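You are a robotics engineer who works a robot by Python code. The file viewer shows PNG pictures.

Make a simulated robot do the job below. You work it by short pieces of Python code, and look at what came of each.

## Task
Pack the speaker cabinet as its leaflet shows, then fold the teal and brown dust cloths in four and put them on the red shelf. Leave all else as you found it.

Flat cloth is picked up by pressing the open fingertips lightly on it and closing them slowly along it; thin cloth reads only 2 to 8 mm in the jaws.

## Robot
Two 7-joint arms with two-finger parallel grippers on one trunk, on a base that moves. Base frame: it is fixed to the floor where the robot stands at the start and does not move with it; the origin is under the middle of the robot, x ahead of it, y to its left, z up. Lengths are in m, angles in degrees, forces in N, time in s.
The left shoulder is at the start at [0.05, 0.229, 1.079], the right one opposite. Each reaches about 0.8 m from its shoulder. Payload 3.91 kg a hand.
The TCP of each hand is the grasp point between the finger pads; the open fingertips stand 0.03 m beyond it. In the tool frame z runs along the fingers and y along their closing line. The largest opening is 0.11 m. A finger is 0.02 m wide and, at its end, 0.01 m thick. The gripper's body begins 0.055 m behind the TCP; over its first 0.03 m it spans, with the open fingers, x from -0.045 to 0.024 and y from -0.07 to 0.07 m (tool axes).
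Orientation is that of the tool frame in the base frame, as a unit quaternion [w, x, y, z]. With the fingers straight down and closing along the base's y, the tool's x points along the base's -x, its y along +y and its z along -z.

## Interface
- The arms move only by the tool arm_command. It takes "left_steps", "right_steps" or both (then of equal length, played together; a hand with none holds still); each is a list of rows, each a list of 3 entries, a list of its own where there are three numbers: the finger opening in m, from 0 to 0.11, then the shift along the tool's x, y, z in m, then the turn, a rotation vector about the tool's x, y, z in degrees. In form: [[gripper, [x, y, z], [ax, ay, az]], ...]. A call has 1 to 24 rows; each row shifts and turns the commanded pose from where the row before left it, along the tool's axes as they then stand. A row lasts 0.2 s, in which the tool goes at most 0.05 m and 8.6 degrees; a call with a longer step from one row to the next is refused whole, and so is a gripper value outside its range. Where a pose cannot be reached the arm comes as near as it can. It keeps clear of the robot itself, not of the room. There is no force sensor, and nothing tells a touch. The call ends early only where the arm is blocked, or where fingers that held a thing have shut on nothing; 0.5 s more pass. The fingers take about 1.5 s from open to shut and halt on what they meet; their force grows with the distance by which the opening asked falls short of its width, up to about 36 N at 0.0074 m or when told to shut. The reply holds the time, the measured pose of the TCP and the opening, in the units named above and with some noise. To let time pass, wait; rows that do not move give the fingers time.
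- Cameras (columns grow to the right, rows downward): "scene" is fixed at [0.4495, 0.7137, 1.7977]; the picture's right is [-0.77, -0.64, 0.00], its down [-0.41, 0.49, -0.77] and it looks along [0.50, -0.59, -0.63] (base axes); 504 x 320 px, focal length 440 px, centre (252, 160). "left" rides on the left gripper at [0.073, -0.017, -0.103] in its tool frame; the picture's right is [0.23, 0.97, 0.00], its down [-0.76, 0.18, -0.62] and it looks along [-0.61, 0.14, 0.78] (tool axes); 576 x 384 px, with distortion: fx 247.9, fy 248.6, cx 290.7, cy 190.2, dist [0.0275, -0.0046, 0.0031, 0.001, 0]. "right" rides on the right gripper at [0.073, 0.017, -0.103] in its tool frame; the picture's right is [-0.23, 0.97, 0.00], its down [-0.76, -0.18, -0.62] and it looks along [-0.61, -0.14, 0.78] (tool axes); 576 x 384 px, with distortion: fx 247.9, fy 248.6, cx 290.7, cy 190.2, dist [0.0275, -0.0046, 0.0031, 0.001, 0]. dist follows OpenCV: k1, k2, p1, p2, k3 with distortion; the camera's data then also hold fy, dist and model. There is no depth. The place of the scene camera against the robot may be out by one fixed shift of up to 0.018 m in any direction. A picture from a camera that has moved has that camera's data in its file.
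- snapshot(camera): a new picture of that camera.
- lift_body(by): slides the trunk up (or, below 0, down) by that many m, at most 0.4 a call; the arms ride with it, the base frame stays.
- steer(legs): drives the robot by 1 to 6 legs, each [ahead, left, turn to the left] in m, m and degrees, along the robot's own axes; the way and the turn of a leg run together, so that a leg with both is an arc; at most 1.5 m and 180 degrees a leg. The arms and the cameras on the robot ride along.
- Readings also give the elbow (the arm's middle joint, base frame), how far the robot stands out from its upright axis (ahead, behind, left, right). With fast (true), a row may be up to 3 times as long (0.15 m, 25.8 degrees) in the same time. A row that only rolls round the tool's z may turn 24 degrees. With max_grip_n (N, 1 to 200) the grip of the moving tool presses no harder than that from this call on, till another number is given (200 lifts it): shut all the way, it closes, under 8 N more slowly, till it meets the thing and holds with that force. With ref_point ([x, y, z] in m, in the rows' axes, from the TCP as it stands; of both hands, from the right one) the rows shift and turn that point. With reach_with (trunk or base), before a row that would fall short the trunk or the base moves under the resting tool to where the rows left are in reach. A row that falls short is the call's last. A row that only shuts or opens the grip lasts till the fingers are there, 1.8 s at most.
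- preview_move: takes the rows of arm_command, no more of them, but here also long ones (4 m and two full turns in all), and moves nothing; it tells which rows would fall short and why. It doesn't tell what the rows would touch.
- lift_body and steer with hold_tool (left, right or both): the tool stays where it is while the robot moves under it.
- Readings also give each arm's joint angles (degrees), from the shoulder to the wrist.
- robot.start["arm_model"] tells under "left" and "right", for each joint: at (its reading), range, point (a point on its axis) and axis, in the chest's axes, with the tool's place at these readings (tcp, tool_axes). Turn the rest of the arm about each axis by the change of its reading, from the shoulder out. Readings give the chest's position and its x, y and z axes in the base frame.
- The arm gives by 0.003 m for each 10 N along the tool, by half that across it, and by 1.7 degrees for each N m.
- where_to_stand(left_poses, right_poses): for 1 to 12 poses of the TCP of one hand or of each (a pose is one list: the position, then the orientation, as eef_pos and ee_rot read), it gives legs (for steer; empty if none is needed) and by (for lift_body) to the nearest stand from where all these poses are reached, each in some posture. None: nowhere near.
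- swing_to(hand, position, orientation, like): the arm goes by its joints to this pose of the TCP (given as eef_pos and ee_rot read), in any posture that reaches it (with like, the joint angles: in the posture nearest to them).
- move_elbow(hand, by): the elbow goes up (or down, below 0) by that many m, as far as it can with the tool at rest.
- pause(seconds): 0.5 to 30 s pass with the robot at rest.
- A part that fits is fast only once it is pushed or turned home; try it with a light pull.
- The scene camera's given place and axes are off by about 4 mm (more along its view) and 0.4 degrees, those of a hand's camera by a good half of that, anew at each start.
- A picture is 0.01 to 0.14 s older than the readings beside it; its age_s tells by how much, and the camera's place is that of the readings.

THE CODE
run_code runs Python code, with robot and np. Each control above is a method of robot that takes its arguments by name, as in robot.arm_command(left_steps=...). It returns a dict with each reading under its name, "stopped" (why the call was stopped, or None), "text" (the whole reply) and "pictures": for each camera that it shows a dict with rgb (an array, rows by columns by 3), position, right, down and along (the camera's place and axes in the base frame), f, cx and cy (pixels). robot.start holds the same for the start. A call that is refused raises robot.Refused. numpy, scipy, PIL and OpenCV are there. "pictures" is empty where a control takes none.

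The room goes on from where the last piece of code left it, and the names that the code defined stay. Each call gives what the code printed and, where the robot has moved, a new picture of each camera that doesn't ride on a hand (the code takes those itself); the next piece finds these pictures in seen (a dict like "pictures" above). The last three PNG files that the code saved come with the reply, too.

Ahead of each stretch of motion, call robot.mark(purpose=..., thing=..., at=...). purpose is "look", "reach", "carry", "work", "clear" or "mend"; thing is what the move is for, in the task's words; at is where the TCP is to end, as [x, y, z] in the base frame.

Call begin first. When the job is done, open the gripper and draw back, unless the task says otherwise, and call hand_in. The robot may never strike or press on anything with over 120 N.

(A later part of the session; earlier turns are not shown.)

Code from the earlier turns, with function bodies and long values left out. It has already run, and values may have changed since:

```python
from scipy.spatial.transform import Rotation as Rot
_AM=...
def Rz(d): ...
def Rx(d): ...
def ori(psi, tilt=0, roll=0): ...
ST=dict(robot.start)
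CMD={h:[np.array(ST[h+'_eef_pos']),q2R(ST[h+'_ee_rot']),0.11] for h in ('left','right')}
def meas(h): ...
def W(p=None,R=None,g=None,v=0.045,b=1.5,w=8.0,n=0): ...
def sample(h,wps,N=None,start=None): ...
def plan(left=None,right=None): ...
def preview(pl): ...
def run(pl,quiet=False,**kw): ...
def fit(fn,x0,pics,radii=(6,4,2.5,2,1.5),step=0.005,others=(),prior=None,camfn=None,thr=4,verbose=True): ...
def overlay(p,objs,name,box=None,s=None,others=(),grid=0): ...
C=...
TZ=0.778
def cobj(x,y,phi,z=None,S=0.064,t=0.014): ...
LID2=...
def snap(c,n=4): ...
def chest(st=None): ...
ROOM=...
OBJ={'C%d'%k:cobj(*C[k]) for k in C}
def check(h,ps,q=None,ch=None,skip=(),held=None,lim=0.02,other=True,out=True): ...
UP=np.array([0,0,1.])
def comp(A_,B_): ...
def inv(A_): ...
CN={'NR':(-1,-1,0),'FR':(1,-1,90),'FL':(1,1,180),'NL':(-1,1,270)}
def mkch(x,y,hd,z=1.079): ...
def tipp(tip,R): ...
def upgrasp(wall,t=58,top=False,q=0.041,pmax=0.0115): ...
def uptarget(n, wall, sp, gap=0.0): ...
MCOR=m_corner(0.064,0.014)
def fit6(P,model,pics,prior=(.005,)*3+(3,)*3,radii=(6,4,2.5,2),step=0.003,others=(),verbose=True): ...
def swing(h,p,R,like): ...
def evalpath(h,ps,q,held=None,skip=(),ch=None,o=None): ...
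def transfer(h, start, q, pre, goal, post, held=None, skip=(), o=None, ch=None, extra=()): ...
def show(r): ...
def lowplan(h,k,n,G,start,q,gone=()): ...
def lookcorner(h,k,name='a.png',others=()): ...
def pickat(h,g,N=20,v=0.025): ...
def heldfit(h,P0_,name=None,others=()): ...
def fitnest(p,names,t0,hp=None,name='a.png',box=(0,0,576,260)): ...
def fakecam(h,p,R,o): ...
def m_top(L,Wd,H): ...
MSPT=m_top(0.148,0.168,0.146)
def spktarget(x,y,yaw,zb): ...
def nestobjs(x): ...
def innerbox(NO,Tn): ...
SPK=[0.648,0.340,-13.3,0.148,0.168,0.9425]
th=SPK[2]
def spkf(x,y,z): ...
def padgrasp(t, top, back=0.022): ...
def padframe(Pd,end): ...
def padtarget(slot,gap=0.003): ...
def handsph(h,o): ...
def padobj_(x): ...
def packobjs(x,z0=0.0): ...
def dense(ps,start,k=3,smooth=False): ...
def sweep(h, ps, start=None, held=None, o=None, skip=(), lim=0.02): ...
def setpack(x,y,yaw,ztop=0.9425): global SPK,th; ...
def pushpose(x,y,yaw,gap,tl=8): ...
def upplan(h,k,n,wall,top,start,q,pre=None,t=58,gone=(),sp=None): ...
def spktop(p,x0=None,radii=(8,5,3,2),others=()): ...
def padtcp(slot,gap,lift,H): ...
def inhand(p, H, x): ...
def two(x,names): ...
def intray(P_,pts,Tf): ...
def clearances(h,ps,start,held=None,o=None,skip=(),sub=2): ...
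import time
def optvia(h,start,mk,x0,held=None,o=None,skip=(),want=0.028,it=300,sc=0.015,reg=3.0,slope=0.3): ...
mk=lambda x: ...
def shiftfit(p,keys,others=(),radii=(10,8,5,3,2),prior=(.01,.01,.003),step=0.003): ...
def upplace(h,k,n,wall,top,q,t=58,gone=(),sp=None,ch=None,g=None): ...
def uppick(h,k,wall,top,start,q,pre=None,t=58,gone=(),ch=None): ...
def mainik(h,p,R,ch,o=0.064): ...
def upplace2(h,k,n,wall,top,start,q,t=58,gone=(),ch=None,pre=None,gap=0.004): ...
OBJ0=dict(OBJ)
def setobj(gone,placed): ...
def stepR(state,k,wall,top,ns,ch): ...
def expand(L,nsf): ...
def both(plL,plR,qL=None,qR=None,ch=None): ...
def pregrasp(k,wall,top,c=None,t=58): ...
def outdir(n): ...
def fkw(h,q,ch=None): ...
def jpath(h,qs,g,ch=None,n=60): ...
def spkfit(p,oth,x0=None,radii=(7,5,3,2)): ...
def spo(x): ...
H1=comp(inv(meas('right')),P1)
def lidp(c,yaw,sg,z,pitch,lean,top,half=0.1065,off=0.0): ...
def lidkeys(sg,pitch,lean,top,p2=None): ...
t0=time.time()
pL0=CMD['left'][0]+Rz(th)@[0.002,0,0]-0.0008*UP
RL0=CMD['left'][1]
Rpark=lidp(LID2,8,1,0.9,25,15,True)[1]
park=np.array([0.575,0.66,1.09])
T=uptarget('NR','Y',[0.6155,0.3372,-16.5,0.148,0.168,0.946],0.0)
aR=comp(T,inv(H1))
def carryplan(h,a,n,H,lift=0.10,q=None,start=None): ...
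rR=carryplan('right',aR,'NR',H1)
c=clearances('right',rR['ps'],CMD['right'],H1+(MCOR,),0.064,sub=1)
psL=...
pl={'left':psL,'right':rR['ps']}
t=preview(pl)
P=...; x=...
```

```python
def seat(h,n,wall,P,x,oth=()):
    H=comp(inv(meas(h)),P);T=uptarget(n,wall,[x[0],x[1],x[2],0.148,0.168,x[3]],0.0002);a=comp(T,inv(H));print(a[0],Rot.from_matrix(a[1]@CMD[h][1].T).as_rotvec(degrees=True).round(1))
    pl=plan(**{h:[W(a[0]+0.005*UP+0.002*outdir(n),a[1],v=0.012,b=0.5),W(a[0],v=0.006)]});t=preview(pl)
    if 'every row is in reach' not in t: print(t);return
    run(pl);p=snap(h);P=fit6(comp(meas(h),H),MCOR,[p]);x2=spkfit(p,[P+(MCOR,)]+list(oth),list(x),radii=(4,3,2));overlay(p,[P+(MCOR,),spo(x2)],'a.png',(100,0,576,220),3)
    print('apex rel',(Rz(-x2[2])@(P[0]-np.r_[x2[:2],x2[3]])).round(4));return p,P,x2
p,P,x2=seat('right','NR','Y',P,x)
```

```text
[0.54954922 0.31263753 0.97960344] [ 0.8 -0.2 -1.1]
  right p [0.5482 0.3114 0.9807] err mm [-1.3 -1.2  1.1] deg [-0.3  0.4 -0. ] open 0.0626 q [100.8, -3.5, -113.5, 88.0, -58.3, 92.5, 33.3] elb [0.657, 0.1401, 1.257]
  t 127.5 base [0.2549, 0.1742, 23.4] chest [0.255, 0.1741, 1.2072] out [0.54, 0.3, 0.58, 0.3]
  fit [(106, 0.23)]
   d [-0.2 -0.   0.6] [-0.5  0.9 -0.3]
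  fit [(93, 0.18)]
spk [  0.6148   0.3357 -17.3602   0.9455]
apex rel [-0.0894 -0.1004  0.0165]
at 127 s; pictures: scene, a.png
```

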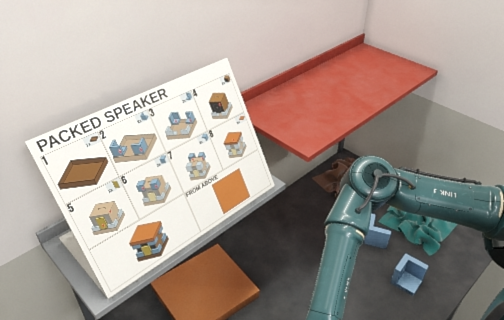

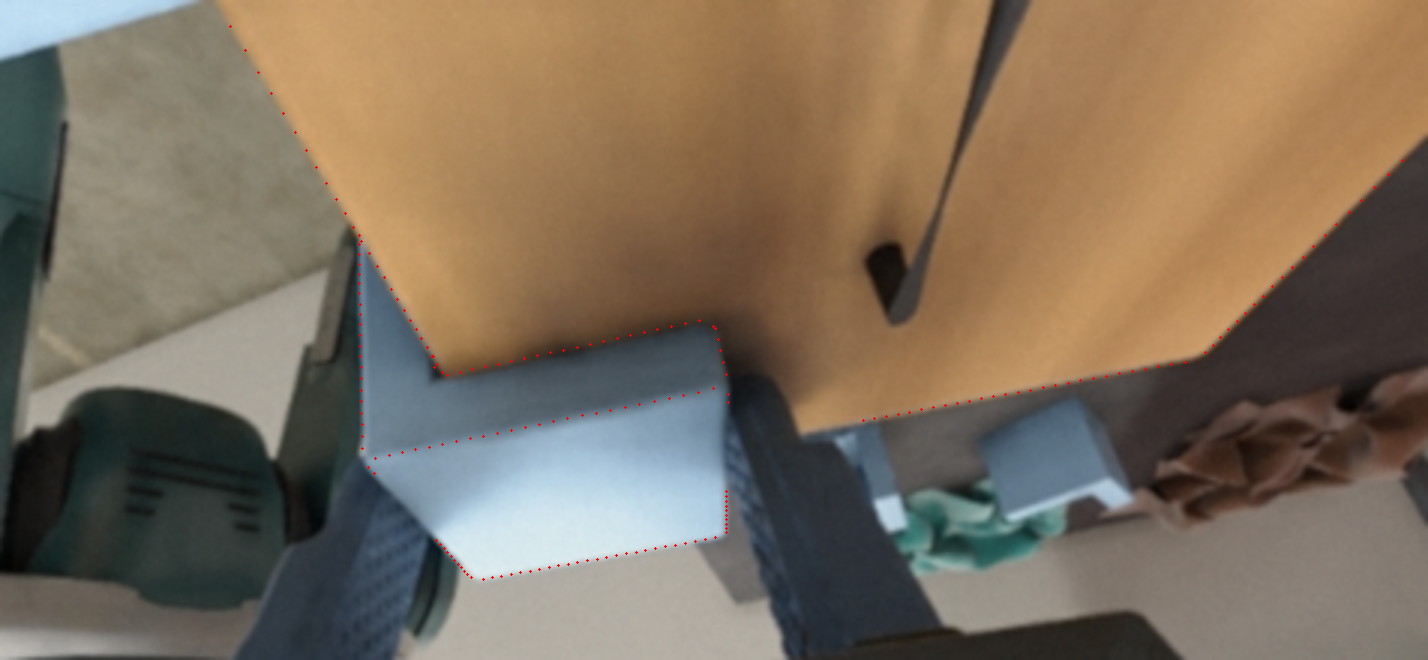

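```python
t0=time.time();ch=chest();setpack(0.6150,0.3365,-16.7,0.9445);OBJ0.update({k:OBJ[k] for k in('spk','handle','tray','NL','NR','FL','FR')})
S0=((CMD['right'][0],CMD['right'][1],0.08),np.array(ST['right_joint angles']),(),('NL','NR'),0,[0])
def expand2(L):
    out=[]
    for s in L:
        for k in (2,3):
            if 'C%d'%k in s[2]: continue
            for wall in 'XY':
                for top in (False,True): out+=stepR(s,k,wall,top,[n for n in CN if n not in s[3]],ch)
    out.sort(key=lambda s:s[4]);return out
L1=expand2([S0]);
for s in L1: print(round(s[4]),s[5])
L2=expand2(L1[:5])
for s in L2[:8]: print(round(s[4]),s[5],s[1].round(0))
setobj((),('NL','NR'));print(time.time()-t0)
```

```text
997 [0, (2, 'Y', False, 'FL', 16, 14, 14, 19, 383, 613)]
1049 [0, (2, 'Y', False, 'FR', 16, 14, 14, 17, 383, 666)]
1370 [0, (3, 'Y', False, 'FL', 5, 2, 16, 17, 584, 786)]
1461 [0, (3, 'Y', False, 'FR', 5, 2, 16, 23, 584, 877)]
1706 [0, (2, 'X', True, 'FL', 4, 6, 17, 19, 889, 817)]
1758 [0, (2, 'X', False, 'FL', 4, 10, 24, 19, 734, 1024)]
1788 [0, (2, 'X', True, 'FR', 4, 6, 17, 17, 889, 899)]
2388 [0, (2, 'Y', False, 'FL', 16, 14, 14, 19, 383, 613), (3, 'Y', False, 'FR', 8, 2, 16, 23, 515, 877)] [ 104.   12. -114.  120. -105.   92.  149.]
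2473 [0, (3, 'Y', False, 'FL', 5, 2, 16, 17, 584, 786), (2, 'Y', False, 'FR', 16, 14, 18, 17, 440, 662)] [ 109.    9. -118.  120. -103.   87.  150.]
2495 [0, (2, 'Y', False, 'FR', 16, 14, 14, 17, 383, 666), (3, 'Y', False, 'FL', 8, 2, 22, 17, 661, 785)] [  91.   29. -102.  108. -112.   52.   38.]
2696 [0, (3, 'Y', False, 'FL', 5, 2, 16, 17, 584, 786), (2, 'Y', True, 'FR', 12, 11, 18, 17, 669, 657)] [ 103.   12. -113.  120. -106.   93.  -32.]
2737 [0, (3, 'Y', False, 'FR', 5, 2, 16, 23, 584, 877), (2, 'Y', False, 'FL', 12, 13, 15, 19, 561, 714)] [  97.   27. -109.  108. -110.   46.   41.]
3030 [0, (3, 'Y', False, 'FR', 5, 2, 16, 23, 584, 877), (2, 'X', False, 'FL', 3, 9, 18, 19, 795, 775)] [ 103.   -7. -115.   85.  -99.   86.  132.]
3088 [0, (2, 'X', True, 'FL', 4, 6, 17, 19, 889, 817), (3, 'Y', False, 'FR', 8, 2, 17, 23, 506, 877)] [ 104.   12. -114.  120. -105.   92.  149.]
3484 [0, (3, 'Y', False, 'FR', 5, 2, 16, 23, 584, 877), (2, 'Y', True, 'FL', 1, 13, 29, 19, 1306, 717)] [  99.   27. -111.  108. -109.   45. -139.]
27.391945123672485
at 127 s; pictures: none, as the robot has not moved
```

```python
def release_to(h,nudge,k,wall,top,t=58,op=0.082,wps=None):
    p0=CMD[h][0]+Rz(th)@np.array(nudge);R0_=CMD[h][1];ps=[(p0,R0_,0.0),(p0,R0_,op)]
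    G=upgrasp(wall,t,top);pp=pregrasp(k,wall,top,t=t);g=comp(cobj(*C[k])[:2],G)
    r=transfer(h,ps[-1],ST[h+'_joint angles'],[W(p0-0.045*R0_[:,2]+0.02*UP,g=op,b=2,v=0.035)],W(pp[0],pp[1],op),[],extra=[0.1*UP,0.08*UP+np.array([-.04,0,0])]);print(show(r))
    sweep(h,r['ps'],start=ps[-1],lim=0.025);check(h,r['ps']);pl={h:ps+r['ps']};t=preview(pl);print(t)
    return pl,g,'every row is in reach' in t
pl,g,ok=release_to('right',[0.0012,0.0018,-0.0015],2,'Y',False)
c=clearances('right',pl['right'][2:],pl['right'][1],sub=1);print({k:v.round(3).tolist() for k,v in c.items() if v.min()<0.03})
```

```text
({'ok': True, 'cost': 358, 'm': 16, 'c': {'handle': 0.02, 'tNR': 0.019}, 'tr': 228, 'n': 13}, [85.0, 66.0, -129.0, 81.0, -54.0, 98.0, 27.0])
  sweep right 13 {('spk', 'finger'): (0.0143, 0.3), ('handle', 'finger'): (0.0084, 0.3), ('tNR', 'finger'): (0.0082, 0.3)}
  right n 13 ikerr 0.0001 margin [ 65.  18.  16.  40. 108.  17. 132.] qend [  85.   66. -129.   81.  -54.   98.   27.] {('tNR', 'finger'): (0.0186, 4)}
every row is in reach
{'handle': [0.017, 0.032, 0.047, 0.075, 0.075, 0.075, 0.096, 0.13, 0.17, 0.215, 0.261, 0.303, 0.332], 'tNR': [0.019, 0.03, 0.031, 0.022, 0.019, 0.036, 0.063, 0.099, 0.139, 0.18, 0.22, 0.259, 0.286]}
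at 127 s; pictures: scene
```

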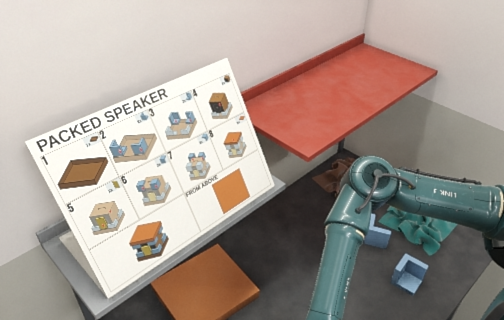

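```python
pl['right']=pl['right'][:2]+[(p_+0.012*np.exp(-((i-3.5)/2.2)**2)*UP,R_,g_) for i,(p_,R_,g_) in enumerate(pl['right'][2:])]
t=preview(pl);print(t)
if 'every row is in reach' in t:
    robot.mark(purpose='reach',thing='top corner (far left)',at=g[0].tolist())
    run(pl);pR,c2=lookcorner('right',2,others=[OBJ['C3']])
```

```text
every row is in reach
  right p [ 0.6559 -0.0957  0.8797] err mm [-0.8 -1.1 -0.2] deg [ 0.1 -0.2 -0.3] open 0.0815 q [80.7, 67.0, -122.5, 81.3, -55.9, 99.0, 27.5] elb [0.6249, -0.218, 1.1771]
  t 131.3 base [0.2549, 0.1743, 23.4] chest [0.2552, 0.1753, 1.2098] out [0.54, 0.3, 0.58, 0.57]
  fit [(128, 0.27)]
[ 0.601  -0.1275 89.1354  0.7808] [ 0.6079 -0.1272 90.7297]
at 131 s; pictures: scene, a.png
```

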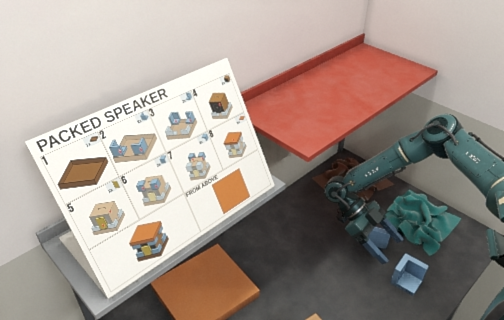

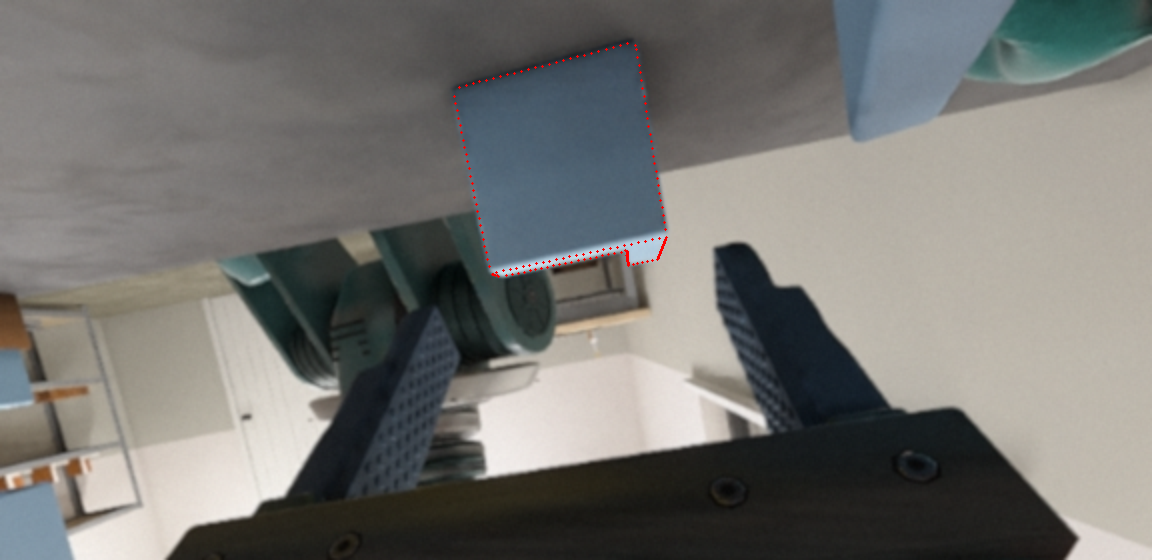

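```python
ps_=snap('scene')
for k in (2,3):
    c=fit(lambda x:[cobj(x[0],x[1],x[2],TZ)],list(C[k][:3]),[ps_],radii=(3,2,1.5),step=0.003);print(k,c.round(4),np.round(C[k],4))
c3=fit(lambda x:[cobj(x[0],x[1],C[3][2],0.780)],list(C[3][:2]),[pR],radii=(14,10,6,3),step=0.003,prior=[.004,.004]);print(c3)
overlay(pR,[cobj(c3[0],c3[1],C[3][2],0.78),cobj(*C[3][:3],0.78)],'a.png',(300,0,576,140),4)
c2m=[0.6045,c2[1],90.0,0.7805];G2=upgrasp('Y',58,False);g2=comp(cobj(*c2m)[:2],G2);OBJ['C2']=cobj(*c2m[:3])
pl=plan(right=[W(g2[0],g2[1],v=0.02)]);sweep('right',pl['right'],lim=0.03);print(preview(pl))
```

```text
fit [(273, 0.26)]
2 [ 0.6081 -0.1268 91.6392] [ 0.6079 -0.1272 90.7297]
  fit [(155, 0.32)]
3 [ 7.280000e-01 -1.362000e-01 -1.554444e+02] [ 7.294000e-01 -1.385000e-01 -1.591814e+02]
  fit [(45, 1.23)]
[ 0.72498184 -0.1401316 ]
  sweep right 3 {('C2', 'finger'): (0.0089, 2.7), ('C3', 'finger'): (0.0215, 2.0), ('C3', 'body'): (0.0106, 3.0), ('table', 'cam'): (0.0299, 3.0)}
every row is in reach
at 131 s; pictures: scene, a.png
```

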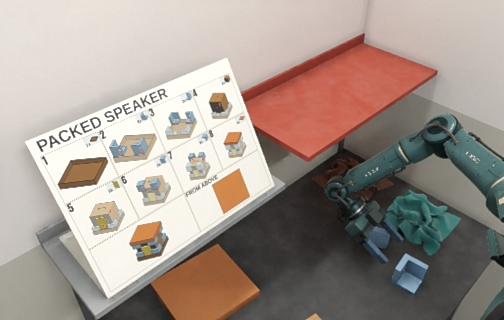

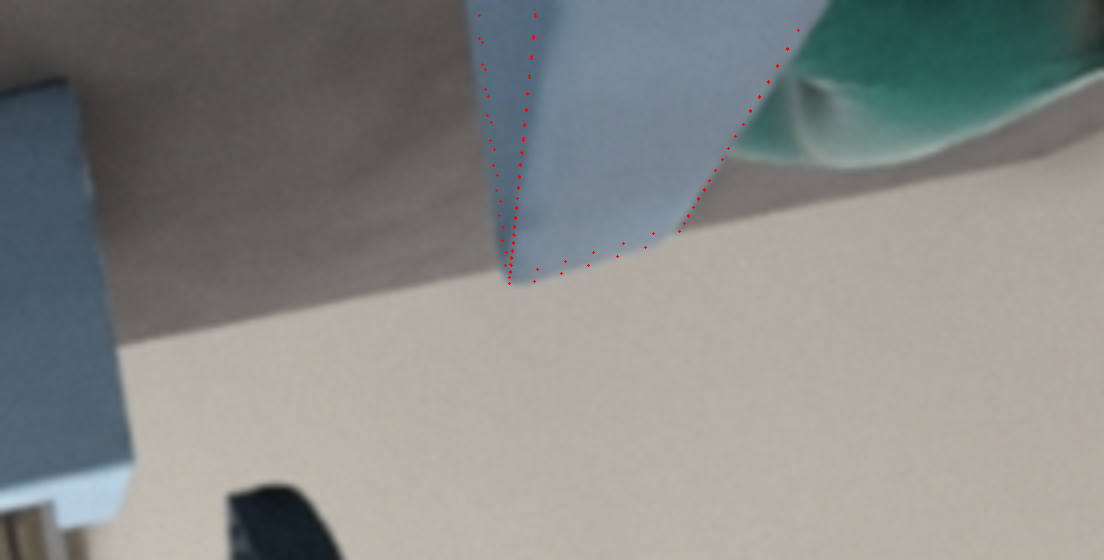

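```python
c2m=[0.6050,c2[1],90.0,0.7805];g2=comp(cobj(*c2m)[:2],G2)
pickat('right',g2,N=20,v=0.02)
p=snap('right');P2=fit6(comp(meas('right'),inv(G2)),MCOR,[p]);H2_=comp(inv(meas('right')),P2);overlay(p,[P2+(MCOR,)],'r.png',(100,0,476,280),2)
OBJ0.pop('C2');setobj((),('NL','NR'))
SPR=[0.6150,0.3360,-17.0,0.148,0.168,0.9457]
aR=comp(uptarget('FL','Y',SPR,0.0),inv(H2_));rR=carryplan('right',aR,'FL',H2_)
c=clearances('right',rR['ps'],CMD['right'],H2_+(MCOR,),0.064,sub=1);print({k:v.round(3).tolist() for k,v in c.items() if v.min()<0.035});check('right',rR['ps'],held=H2_+(MCOR,));print(preview({'right':rR['ps']}))
```

```text
right p [ 0.6228 -0.0949  0.8365] err mm [-1.4  0.6 -0.9] deg [ 0.  -0.1  0.3] open 0.0626 q [74.3, 66.2, -123.3, 83.0, -56.4, 91.1, 27.0] elb [0.6241, -0.2169, 1.161]
  t 133.6 base [0.2549, 0.1743, 23.4] chest [0.2553, 0.175, 1.2097] out [0.54, 0.3, 0.58, 0.57]
  fit [(65, 0.13)]
   d [-1.8  0.8  0.2] [0.  0.3 0.9]
({'ok': True, 'cost': 685, 'm': 13, 'c': {'red': 0.028, 'spk': 0.008, 'padF': 0.029}, 'tr': 340, 'n': 19}, [96.0, 28.0, -106.0, 107.0, -107.0, 48.0, 37.0]) 0.016828561760079425
{'red': [0.148, 0.109, 0.071, 0.044, 0.028, 0.029, 0.042, 0.057, 0.074, 0.094, 0.114, 0.132, 0.148, 0.162, 0.173, 0.18, 0.185, 0.188, 0.189], 'C3': [0.03, 0.063, 0.1, 0.13, 0.165, 0.2, 0.231, 0.263, 0.292, 0.317, 0.343, 0.372, 0.403, 0.438, 0.47, 0.482, 0.483, 0.473, 0.458], 'spk': [0.267, 0.258, 0.239, 0.216, 0.194, 0.166, 0.131, 0.101, 0.077, 0.05, 0.025, 0.02, 0.027, 0.034, 0.038, 0.035, 0.024, 0.013, 0.008], 'handle': [0.341, 0.332, 0.314, 0.287, 0.26, 0.228, 0.192, 0.157, 0.126, 0.095, 0.062, 0.035, 0.038, 0.044, 0.054, 0.068, 0.07, 0.052, 0.033], 'padF': [0.314, 0.308, 0.296, 0.279, 0.259, 0.227, 0.199, 0.175, 0.156, 0.136, 0.106, 0.082, 0.079, 0.087, 0.095, 0.092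, 0.077, 0.057, 0.029]}
  right n 19 ikerr 0.0000 margin [ 63.  51.  24.  24.  57.  13. 128.] qend [  96.   28. -106.  107. -107.   48.   37.] {('red', 'wrist'): (0.0284, 4), ('spk', 'held'): (0.0082, 18)}
every row is in reach
at 134 s; pictures: scene, r.png
```

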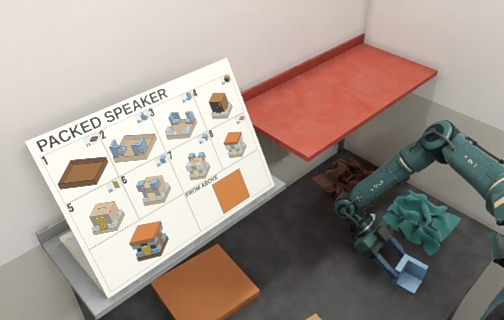

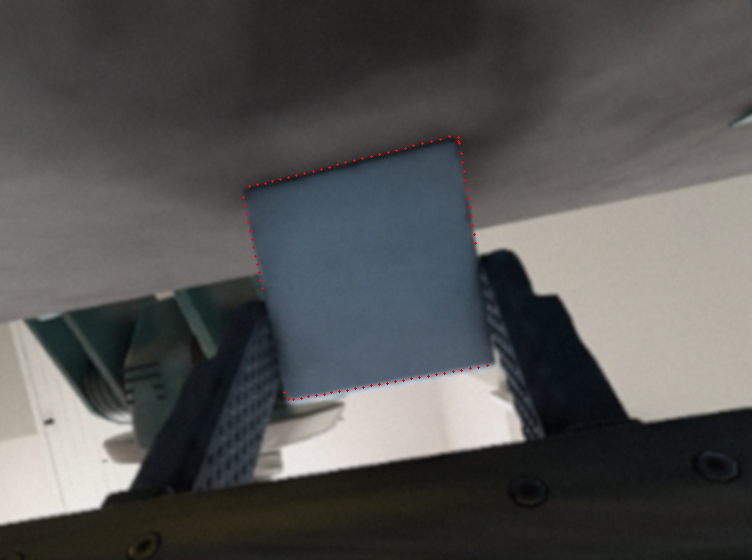

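```python
def bump(ps,*bs):
    return [(p_+sum(np.array(v)*np.exp(-((i-c)/w)**2) for v,c,w in bs),R_,g_) for i,(p_,R_,g_) in enumerate(ps)]
ps=bump(rR['ps'],([-0.016,0,0],4.5,2.8),([0,0,0.013],11,2.5))
c=clearances('right',ps,CMD['right'],H2_+(MCOR,),0.064,sub=2);print({k:round(v[2:-6].min(),3) for k,v in c.items() if v.min()<0.05},max(np.linalg.norm(b[0]-a[0]) for a,b in zip([CMD['right']]+ps[:-1],ps)))
pl={'right':ps};t=preview(pl);print(t)
if 'every row is in reach' in t:
    robot.mark(purpose='carry',thing='top corner (far left)',at=aR[0].tolist())
    run(pl)
    p=snap('right');P=fit6(comp(meas('right'),H2_),MCOR,[p]);R32=p
    x=spkfit(p,[P+(MCOR,),OBJ['tNL'],OBJ['tNR']],[0.6150,0.3360,-17.0,0.9457]);sx=[x[0],x[1],x[2],0.148,0.168,x[3]];overlay(p,[P+(MCOR,),spo(x)]+[uptarget(n,'X',sx)+(MCOR,) for n in('NL','NR')],'r.png',(0,0,576,280),2)
```

```text
{'table': np.float64(0.064), 'red': np.float64(0.039), 'C3': np.float64(0.045), 'spk': np.float64(0.027), 'handle': np.float64(0.041), 'padF': np.float64(0.088)} 0.04485435740186612
every row is in reach
  right p [0.6921 0.3645 1.0025] err mm [-0.8 -0.2 -0.5] deg [ 0.2 -0.  -0.3] open 0.0626 q [93.3, 29.1, -101.9, 107.3, -108.7, 51.3, 36.9] elb [0.7019, -0.0259, 1.219]
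  t 137.7 base [0.2549, 0.1743, 23.4] chest [0.2553, 0.1748, 1.2067] out [0.54, 0.3, 0.58, 0.42]
  fit [(74, 0.22)]
   d [ 0.2 -0.7  2.5] [-0.5 -2.4 -0.8]
  fit [(49, 0.15)]
spk [  0.6205   0.3391 -16.8635   0.9496]
at 138 s; pictures: scene, r.png
```

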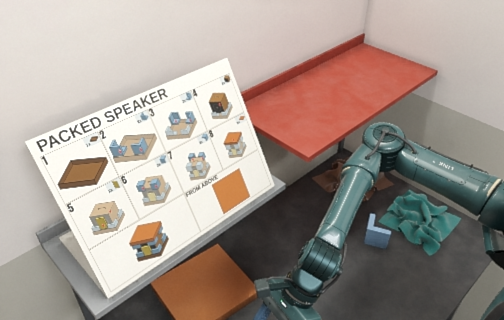

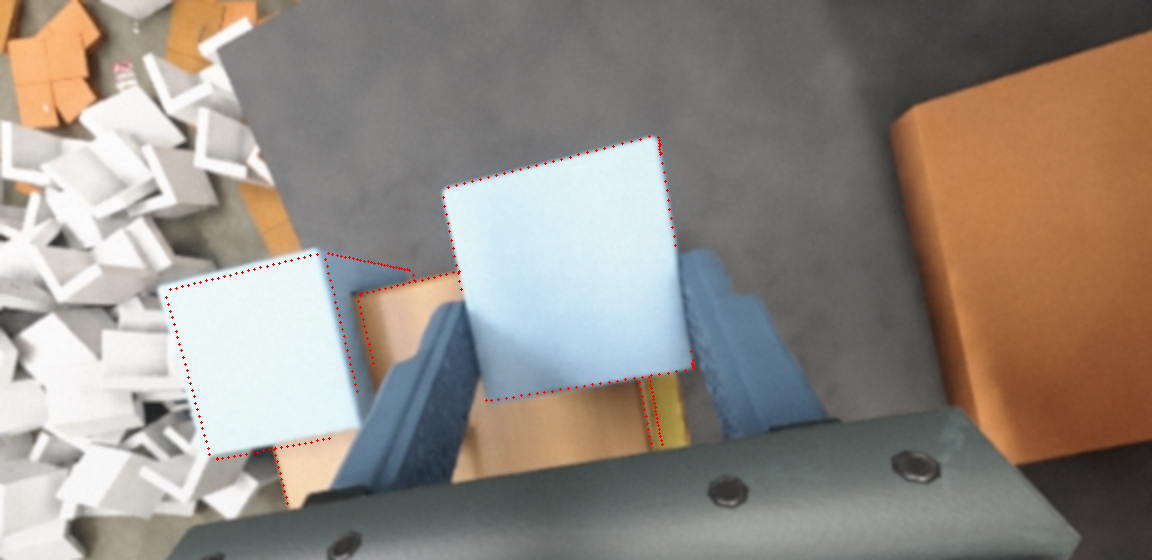

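```python
def fn(x):
    sx=[x[0],x[1],x[2],0.148,0.168,x[3]];T=uptarget('NL','X',sx)
    return [(np.array([x[0],x[1],x[3]-0.146]),Rz(x[2]),MSPT),(T[0]+Rz(x[2])@[-x[4],x[5],0],T[1],MCOR)]
xx=fit(fn,list(x)+[0.001,0.001],[R32],radii=(4,3,2),step=0.002,prior=[.01,.01,1,.005,.0015,.0015],others=[P+(MCOR,)]);print(xx.round(4))
overlay(R32,[P+(MCOR,)]+fn(xx),'r.png',(70,60,370,260),5)
```

```text
fit [(223, 0.27)]
[ 6.20600e-01  3.39000e-01 -1.68556e+01  9.49900e-01  2.50000e-03
  2.00000e-03]
at 138 s; pictures: r.png
```

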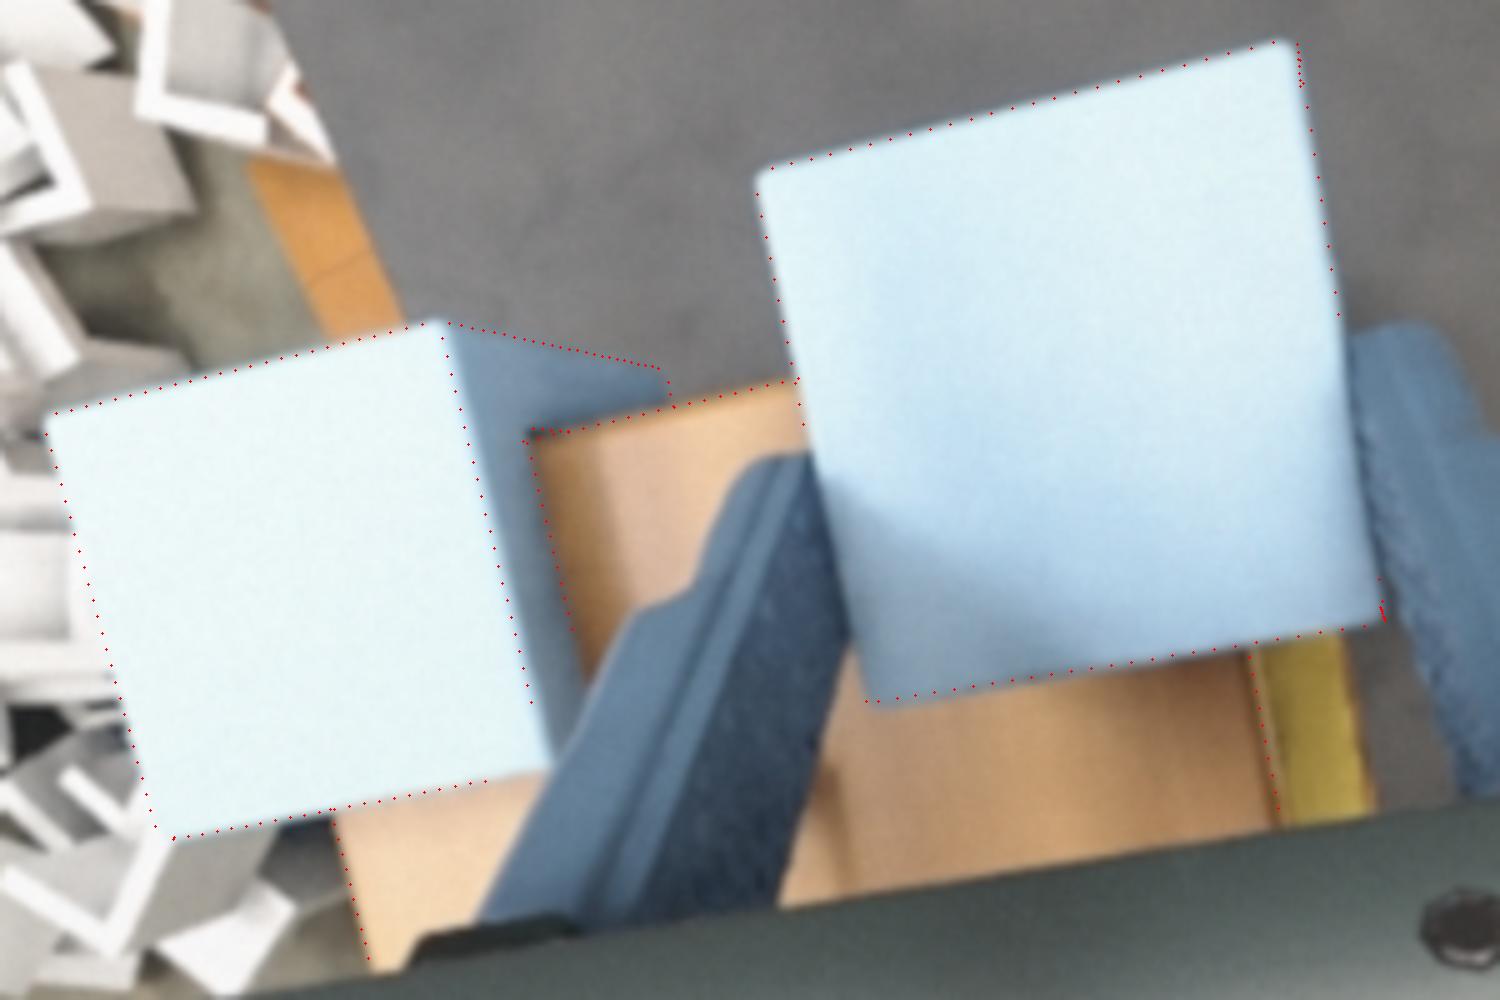

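```python
Pm=comp(meas('right'),H2_);Pm=(Pm[0]+0.0008*UP,Pm[1])
p,P,x2=seat('right','FL','Y',Pm,xx[:4],oth=[fn(xx)[1]])
```

```text
[0.68745728 0.36196299 0.98431484] [0.  0.  0.1]
  right p [0.6883 0.3627 0.9851] err mm [0.8 0.7 0.8] deg [ 0.3 -0.2 -0.1] open 0.0626 q [91.7, 29.1, -103.7, 107.7, -112.1, 49.3, 38.5] elb [0.7029, -0.0269, 1.212]
  t 138.8 base [0.2549, 0.1743, 23.4] chest [0.2552, 0.175, 1.2087] out [0.54, 0.3, 0.58, 0.42]
  fit [(74, 0.28)]
   d [ 0.  -1.1  1.7] [-0.7 -2.2 -0.8]
  fit [(49, 0.15)]
spk [  0.6203   0.3386 -17.0923   0.9487]
apex rel [0.0891 0.099  0.0181]
at 139 s; pictures: scene, a.png
```

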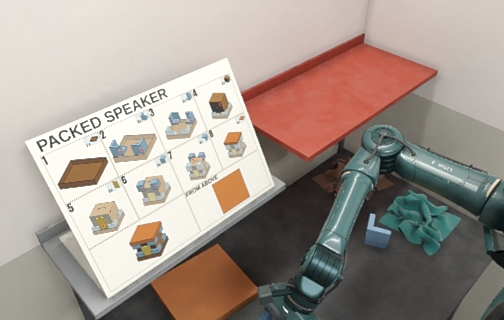

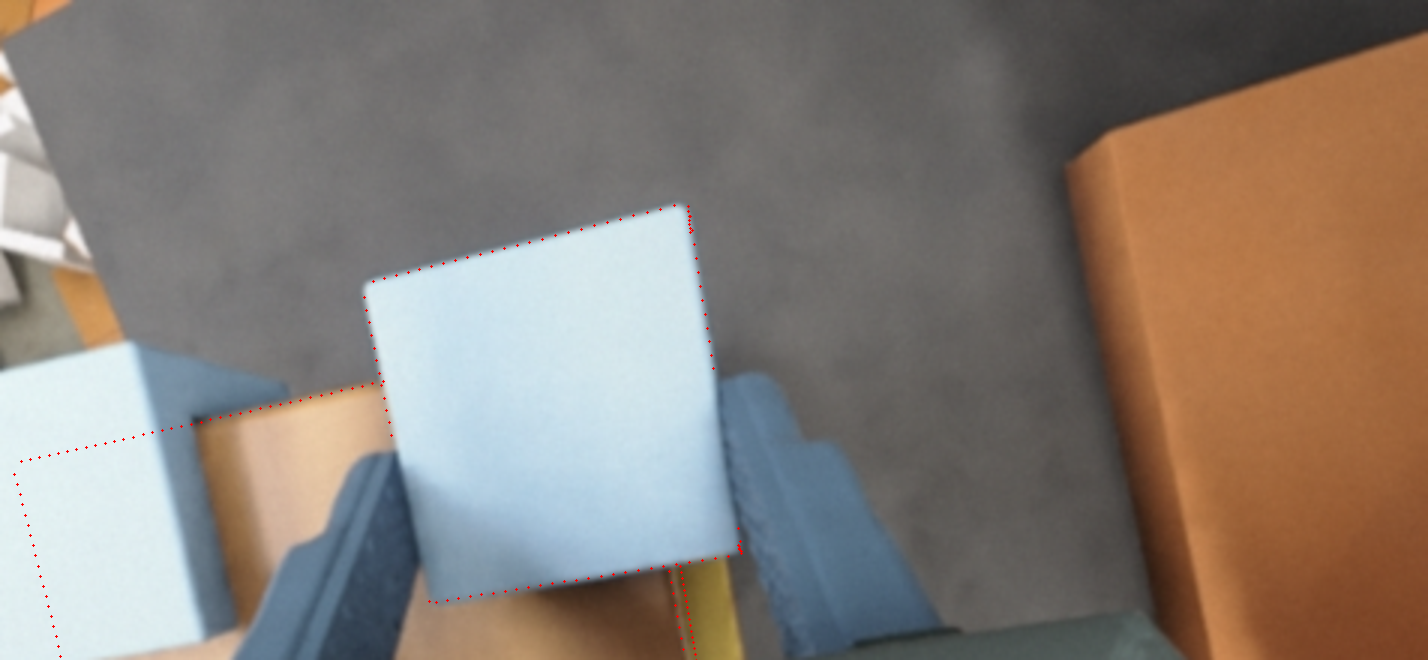

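```python
t0=time.time();ch=chest();C[3]=[0.7285,-0.1380,-158.0];OBJ0['C3']=cobj(*C[3]);setobj((),('NL','NR','FL'))
pose=(CMD['right'][0],CMD['right'][1],0.082);q=np.array(ST['right_joint angles']);lo,hi=_AM['right']['rng'].T
for t_ in (42,50,58):
  for wall,top in(('Y',False),('Y',True),('X',False),('X',True)):
    r1=uppick('right',3,wall,top,pose,q,[W(pose[0]-0.045*pose[1][:,2]+0.03*UP,g=0.082,b=2)],t=t_,ch=ch)
    if not r1['ok']: print(t_,wall,top,'pick no',show(r1)[0]);continue
    g=r1['ps'][-1];r2=upplace2('right',3,'FR',wall,top,(g[0],g[1],0.0),r1['Q'][-1],t=t_,ch=ch,pre=[W(g[0]+0.07*UP+np.array([-.03,0.02,0]),g=0.0,b=3)])
    print(t_,wall,top,show(r1),np.minimum(r1['Q']-lo,hi-r1['Q']).min(0).round(),'\n      ',show(r2),np.minimum(r2['Q']-lo,hi-r2['Q']).min(0).round())
print(time.time()-t0)
```

```text
42 Y False ({'ok': True, 'cost': 481, 'm': 14, 'c': {'C3': 0.01}, 'tr': 331, 'n': 15}, [79.0, 73.0, -128.0, 120.0, -141.0, 90.0, -22.0]) [ 66.  55.  14.  14.  23.  19. 135.] 
       ({'ok': True, 'cost': 777, 'm': 10, 'c': {'spk': 0.004, 'handle': 0.025, 'padF': 0.017}, 'tr': 467, 'n': 23}, [109.0, -3.0, -124.0, 119.0, -106.0, 96.0, 161.0]) [56. 20. 21. 10. 24. 10. 11.]
42 Y True ({'ok': True, 'cost': 591, 'm': 13, 'c': {'C3': 0.01}, 'tr': 371, 'n': 22}, [73.0, 74.0, -121.0, 120.0, -142.0, 91.0, 156.0]) [70. 55. 26. 13. 22. 14. 15.] 
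       ({'ok': True, 'cost': 1027, 'm': 3, 'c': {'spk': 0.004, 'handle': 0.025, 'padF': 0.017, 'tNR': 0.025}, 'tr': 514, 'n': 32}, [114.0, -6.0, -127.0, 119.0, -103.0, 91.0, -17.0]) [47. 17.  5. 11. 23.  3. 17.]
42 X False ({'ok': True, 'cost': 528, 'm': 17, 'c': {'red': 0.022, 'C3': 0.01}, 'tr': 308, 'n': 16}, [81.0, 59.0, -125.0, 63.0, -72.0, 92.0, 0.0]) [ 70.  55.  22.  23.  58.  17. 135.] 
       ({'ok': False, 'cost': 1113, 'm': 1, 'c': {'red': 0.026, 'grey': 0.019, 'spk': 0.004, 'handle': 0.02, 'padF': 0.017}, 'tr': 458, 'n': 32}, [99.0, -6.0, -127.0, 63.0, -55.0, 109.0, -171.0]) [61. 17. 14. 54. 89.  1.  1.]
42 X True pick no {'ok': False, 'cost': 10000, 'e': 0.013}
50 Y False ({'ok': True, 'cost': 480, 'm': 12, 'c': {'C3': 0.01}, 'tr': 330, 'n': 15}, [77.0, 67.0, -130.0, 118.0, -142.0, 97.0, -16.0]) [ 66.  55.  12.  15.  22.  13. 135.] 
       ({'ok': True, 'cost': 783, 'm': 6, 'c': {'spk': 0.004, 'handle': 0.025, 'padF': 0.017}, 'tr': 418, 'n': 23}, [107.0, 5.0, -119.0, 120.0, -106.0, 94.0, 155.0]) [58. 28. 20. 11. 23.  6. 17.]
50 Y True ({'ok': True, 'cost': 634, 'm': 9, 'c': {'C3': 0.01}, 'tr': 392, 'n': 22}, [74.0, 67.0, -126.0, 118.0, -144.0, 98.0, 162.0]) [70. 55. 20. 14. 18.  9.  9.] 
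       ({'ok': True, 'cost': 1063, 'm': 1, 'c': {'spk': 0.004, 'handle': 0.025, 'padF': 0.017}, 'tr': 528, 'n': 32}, [115.0, -0.0, -125.0, 120.0, -101.0, 84.0, -22.0]) [46. 23.  1.  7. 22.  2. 10.]
50 X False ({'ok': True, 'cost': 610, 'm': 12, 'c': {'red': 0.02, 'C3': 0.01}, 'tr': 340, 'n': 17}, [78.0, 52.0, -129.0, 52.0, -67.0, 98.0, -5.0]) [ 70.  55.  17.  25.  58.  12. 135.] 
       ({'ok': True, 'cost': 948, 'm': 3, 'c': {'red': 0.026, 'spk': 0.004, 'handle': 0.022, 'padF': 0.017}, 'tr': 439, 'n': 32}, [102.0, -1.0, -123.0, 72.0, -57.0, 102.0, -167.0]) [57. 22. 13. 52. 94.  3.  3.]
50 X True pick no {'ok': False, 'cost': 10000, 'e': 0.003}
58 Y False ({'ok': True, 'cost': 519, 'm': 8, 'c': {'table': 0.027, 'C3': 0.01, 'spk': 0.028}, 'tr': 327, 'n': 16}, [75.0, 60.0, -133.0, 114.0, -142.0, 103.0, -11.0]) [ 65.  55.   9.  17.  22.   8. 135.] 
       ({'ok': True, 'cost': 869, 'm': 2, 'c': {'spk': 0.004, 'handle': 0.025, 'padF': 0.017}, 'tr': 441, 'n': 23}, [103.0, 12.0, -113.0, 120.0, -106.0, 93.0, 149.0]) [60. 35.  6. 15. 23.  2. 23.]
58 Y True ({'ok': True, 'cost': 742, 'm': 3, 'c': {'C3': 0.01}, 'tr': 422, 'n': 22}, [70.0, 62.0, -126.0, 114.0, -144.0, 105.0, 166.0]) [70. 55. 16. 14. 14.  3.  4.] 
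       ({'ok': False, 'cost': 10000, 'e': 0.007}, [116.0, 5.0, -124.0, 120.0, -98.0, 78.0, -28.0]) [45. 19.  1.  8. 20.  1.  1.]
58 X False ({'ok': True, 'cost': 762, 'm': 5, 'c': {'table': 0.027, 'red': 0.018, 'grey': 0.025, 'C3': 0.01}, 'tr': 376, 'n': 17}, [72.0, 44.0, -130.0, 38.0, -64.0, 106.0, -11.0]) [ 70.  55.  15.  27.  58.   5. 135.] 
       ({'ok': True, 'cost': 988, 'm': 1, 'c': {'spk': 0.004, 'handle': 0.023, 'padF': 0.017}, 'tr': 455, 'n': 32}, [102.0, 6.0, -118.0, 81.0, -63.0, 97.0, -163.0]) [55. 29.  9. 49. 98.  1.  7.]
58 X True ({'ok': True, 'cost': 976, 'm': 3, 'c': {'red': 0.026, 'C3': 0.01, 'spk': 0.023}, 'tr': 542, 'n': 33}, [72.0, 44.0, -132.0, 38.0, -62.0, 105.0, 169.0]) [63. 45. 11. 16. 43.  5.  3.] 
       ({'ok': False, 'cost': 10000, 'e': 0.021}, [108.0, 2.0, -127.0, 80.0, -55.0, 91.0, 13.0]) [ 55.  25.   1.  50. 100.   1.   1.]
17.84739351272583
at 139 s; pictures: none, as the robot has not moved
```

```python
pl,g,ok=release_to('right',[-0.0012,-0.0012,-0.0022],3,'Y',False,t=46)
c=clearances('right',pl['right'][2:],pl['right'][1],sub=1);print({k:v.round(3).tolist() for k,v in c.items() if v.min()<0.04})
```

```text
({'ok': True, 'cost': 415, 'm': 13, 'c': {'spk': 0.023, 'handle': 0.028, 'tFL': 0.028}, 'tr': 285, 'n': 13}, [89.0, 68.0, -134.0, 127.0, -135.0, 100.0, -16.0])
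  sweep right 13 {('spk', 'finger'): (0.0197, 0.3), ('handle', 'finger'): (0.0167, 0.3), ('tFL', 'finger'): (0.0099, 0.3)}
  right n 13 ikerr 0.0000 margin [ 66.  55.  13.  15.  29.  15. 134.] qend [  89.   68. -134.  127. -135.  100.  -16.] {}
every row is in reach
{'C3': [0.444, 0.435, 0.415, 0.388, 0.36, 0.322, 0.28, 0.239, 0.197, 0.156, 0.114, 0.072, 0.036], 'spk': [0.035, 0.047, 0.044, 0.032, 0.023, 0.053, 0.096, 0.095, 0.086, 0.093, 0.115, 0.148, 0.173], 'handle': [0.024, 0.036, 0.039, 0.045, 0.077, 0.121, 0.143, 0.14, 0.147, 0.163, 0.19, 0.221, 0.24], 'tFL': [0.023, 0.04, 0.058, 0.088, 0.125, 0.153, 0.152, 0.159, 0.174, 0.198, 0.228, 0.263, 0.287]}
at 139 s; pictures: scene
```

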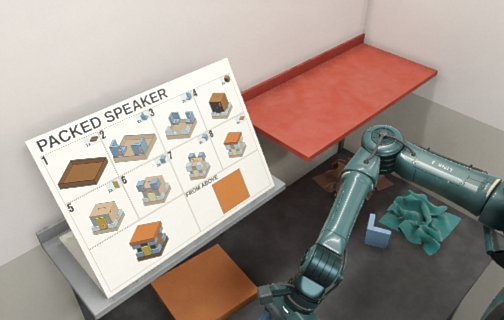

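```python
pl['right']=pl['right'][:2]+bump(pl['right'][2:],([0,0,0.012],4,2.2));t=preview(pl);print(t)
if 'every row is in reach' in t:
    robot.mark(purpose='reach',thing='top corner (far right)',at=g[0].tolist())
    run(pl);pR,c3=lookcorner('right',3)
```

```text
every row is in reach
  right p [ 0.6796 -0.1064  0.8837] err mm [-1.6 -0.  -1.1] deg [-0.1  0.   0. ] open 0.0815 q [86.6, 69.4, -130.7, 127.6, -136.2, 101.3, -17.6] elb [0.618, -0.228, 1.185]
  t 142.5 base [0.2549, 0.1743, 23.4] chest [0.2553, 0.1749, 1.2054] out [0.54, 0.3, 0.58, 0.58]
  fit [(150, 0.39)]
[ 7.275000e-01 -1.459000e-01 -1.609625e+02  7.789000e-01] [ 7.285e-01 -1.380e-01 -1.580e+02]
at 142 s; pictures: scene, a.png
```

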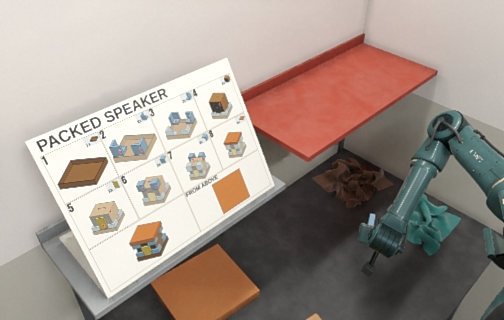

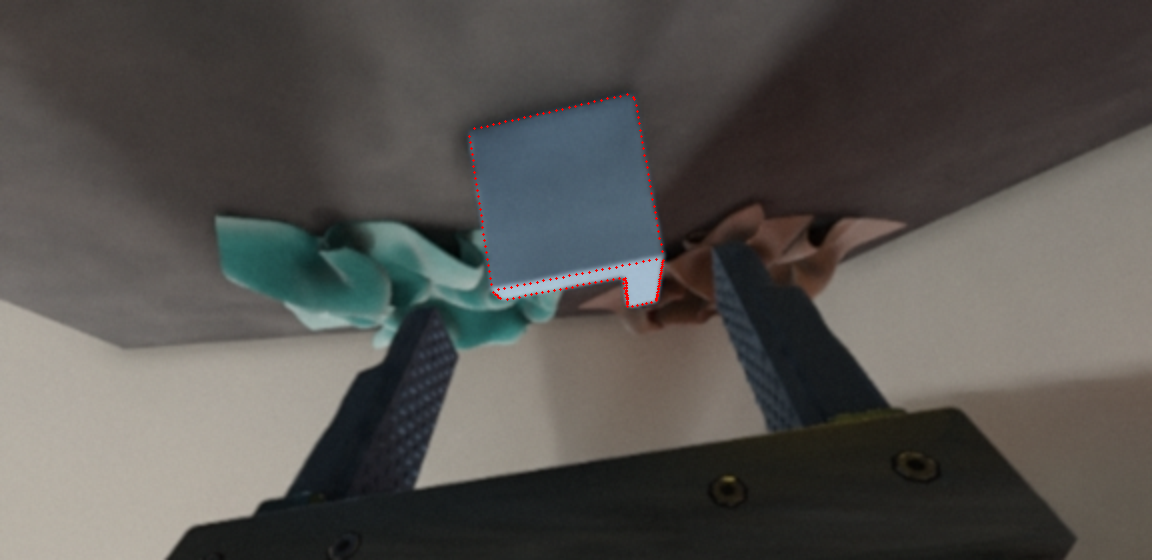

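```python
PC3=pR
c3m=[0.7264,-0.1426,-160.0,0.7805];G3=upgrasp('Y',46,False);g3=comp(cobj(*c3m)[:2],G3)
pickat('right',g3,N=20,v=0.02)
p=snap('right');P3=fit6(comp(meas('right'),inv(G3)),MCOR,[p],prior=(.005,)*3+(1,)*3);H3=comp(inv(meas('right')),P3);overlay(p,[P3+(MCOR,)],'r.png',(100,0,476,280),2)
OBJ0.pop('C3');setobj((),('NL','NR','FL'))
SPR=[0.617,0.337,-17.0,0.148,0.168,0.947]
aR=comp(uptarget('FR','Y',SPR,0.0),inv(H3));rR=carryplan('right',aR,'FR',H3,lift=0.07)
c=clearances('right',rR['ps'],CMD['right'],H3+(MCOR,),0.064,sub=1);print({k:v.round(3).tolist() for k,v in c.items() if v.min()<0.04});check('right',rR['ps'],held=H3+(MCOR,));print(preview({'right':rR['ps']}))
```

```text
right p [ 0.6895 -0.1375  0.8409] err mm [-1.   0.  -1.4] deg [ 0.2 -0.  -0.1] open 0.0626 q [78.2, 70.9, -128.2, 119.7, -141.0, 94.2, -18.7] elb [0.6089, -0.235, 1.1699]
  t 144.7 base [0.2549, 0.1743, 23.4] chest [0.2553, 0.1747, 1.2056] out [0.54, 0.3, 0.58, 0.58]
  fit [(126, 0.26)]
   d [ 1.2 -6.4 -0.3] [-1.  -0.3 -0.2]
({'ok': True, 'cost': 647, 'm': 9, 'c': {'spk': 0.008}, 'tr': 415, 'n': 22}, [111.0, 2.0, -120.0, 121.0, -104.0, 96.0, 157.0]) 0.03519706443363554
{'spk': [0.207, 0.2, 0.182, 0.162, 0.145, 0.132, 0.125, 0.123, 0.125, 0.12, 0.107, 0.098, 0.082, 0.068, 0.057, 0.05, 0.046, 0.041, 0.035, 0.031, 0.021, 0.008], 'handle': [0.272, 0.269, 0.258, 0.238, 0.221, 0.207, 0.195, 0.188, 0.184, 0.172, 0.156, 0.141, 0.129, 0.121, 0.115, 0.108, 0.099, 0.094, 0.086, 0.073, 0.057, 0.034], 'padF': [0.26, 0.251, 0.236, 0.22, 0.206, 0.197, 0.191, 0.19, 0.193, 0.195, 0.178, 0.158, 0.143, 0.131, 0.123, 0.113, 0.1, 0.088, 0.079, 0.069, 0.054, 0.032]}
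  right n 22 ikerr 0.0000 margin [56. 25. 22.  9. 25. 11. 15.] qend [ 111.    2. -120.  121. -104.   96.  157.] {('spk', 'held'): (0.0081, 21)}
every row is in reach
at 145 s; pictures: scene, r.png
```

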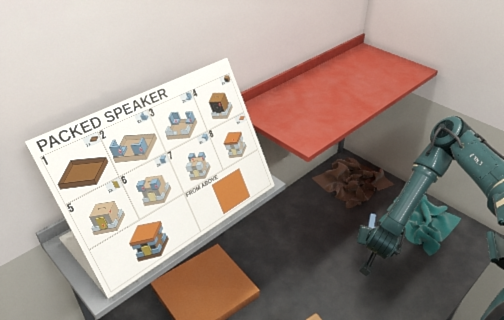

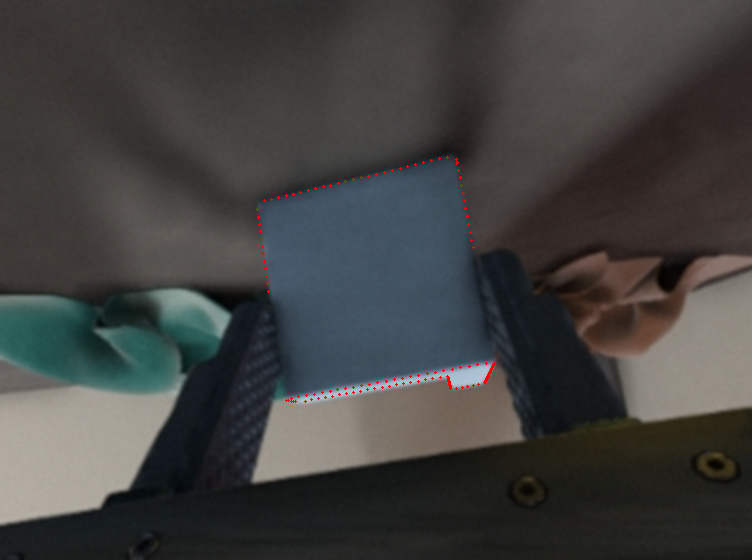

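```python
H3=(H3[0]-0.002*np.array([-0.61,-0.14,0.78]),H3[1]);aR=comp(uptarget('FR','Y',SPR,0.0),inv(H3));rR=carryplan('right',aR,'FR',H3,lift=0.07)
pl={'right':rR['ps']};t=preview(pl);print(t)
if 'every row is in reach' in t:
    robot.mark(purpose='carry',thing='top corner (far right)',at=aR[0].tolist())
    run(pl)
    p=snap('right');P=fit6(comp(meas('right'),H3),MCOR,[p],prior=(.005,)*3+(1,)*3);R33=p
    x=spkfit(p,[P+(MCOR,),OBJ['tNL'],OBJ['tNR'],OBJ['tFL']],[0.617,0.337,-17.0,0.947]);sx=[x[0],x[1],x[2],0.148,0.168,x[3]];overlay(p,[P+(MCOR,),spo(x)]+[uptarget(n,'X',sx)+(MCOR,) for n in('NL','NR','FL')],'r.png',(0,0,576,280),2)
```

```text
({'ok': True, 'cost': 645, 'm': 9, 'c': {'spk': 0.008}, 'tr': 415, 'n': 22}, [111.0, 2.0, -120.0, 121.0, -104.0, 96.0, 157.0]) 0.035290171688932705
every row is in reach
  right p [0.6283 0.255  1.0026] err mm [ 0.2  0.5 -0.7] deg [0.  0.  0.1] open 0.0626 q [105.8, 5.1, -116.2, 121.0, -107.9, 101.7, 155.3] elb [0.672, 0.095, 1.2819]
  t 149.7 base [0.2549, 0.1743, 23.4] chest [0.2552, 0.1747, 1.2066] out [0.54, 0.3, 0.58, 0.31]
  fit [(114, 0.29)]
   d [ 3.4 -0.8  0.8] [-0.6 -2.6  0.3]
  fit [(45, 0.16)]
spk [  0.6156   0.334  -16.6154   0.9522]
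at 150 s; pictures: scene, r.png
```

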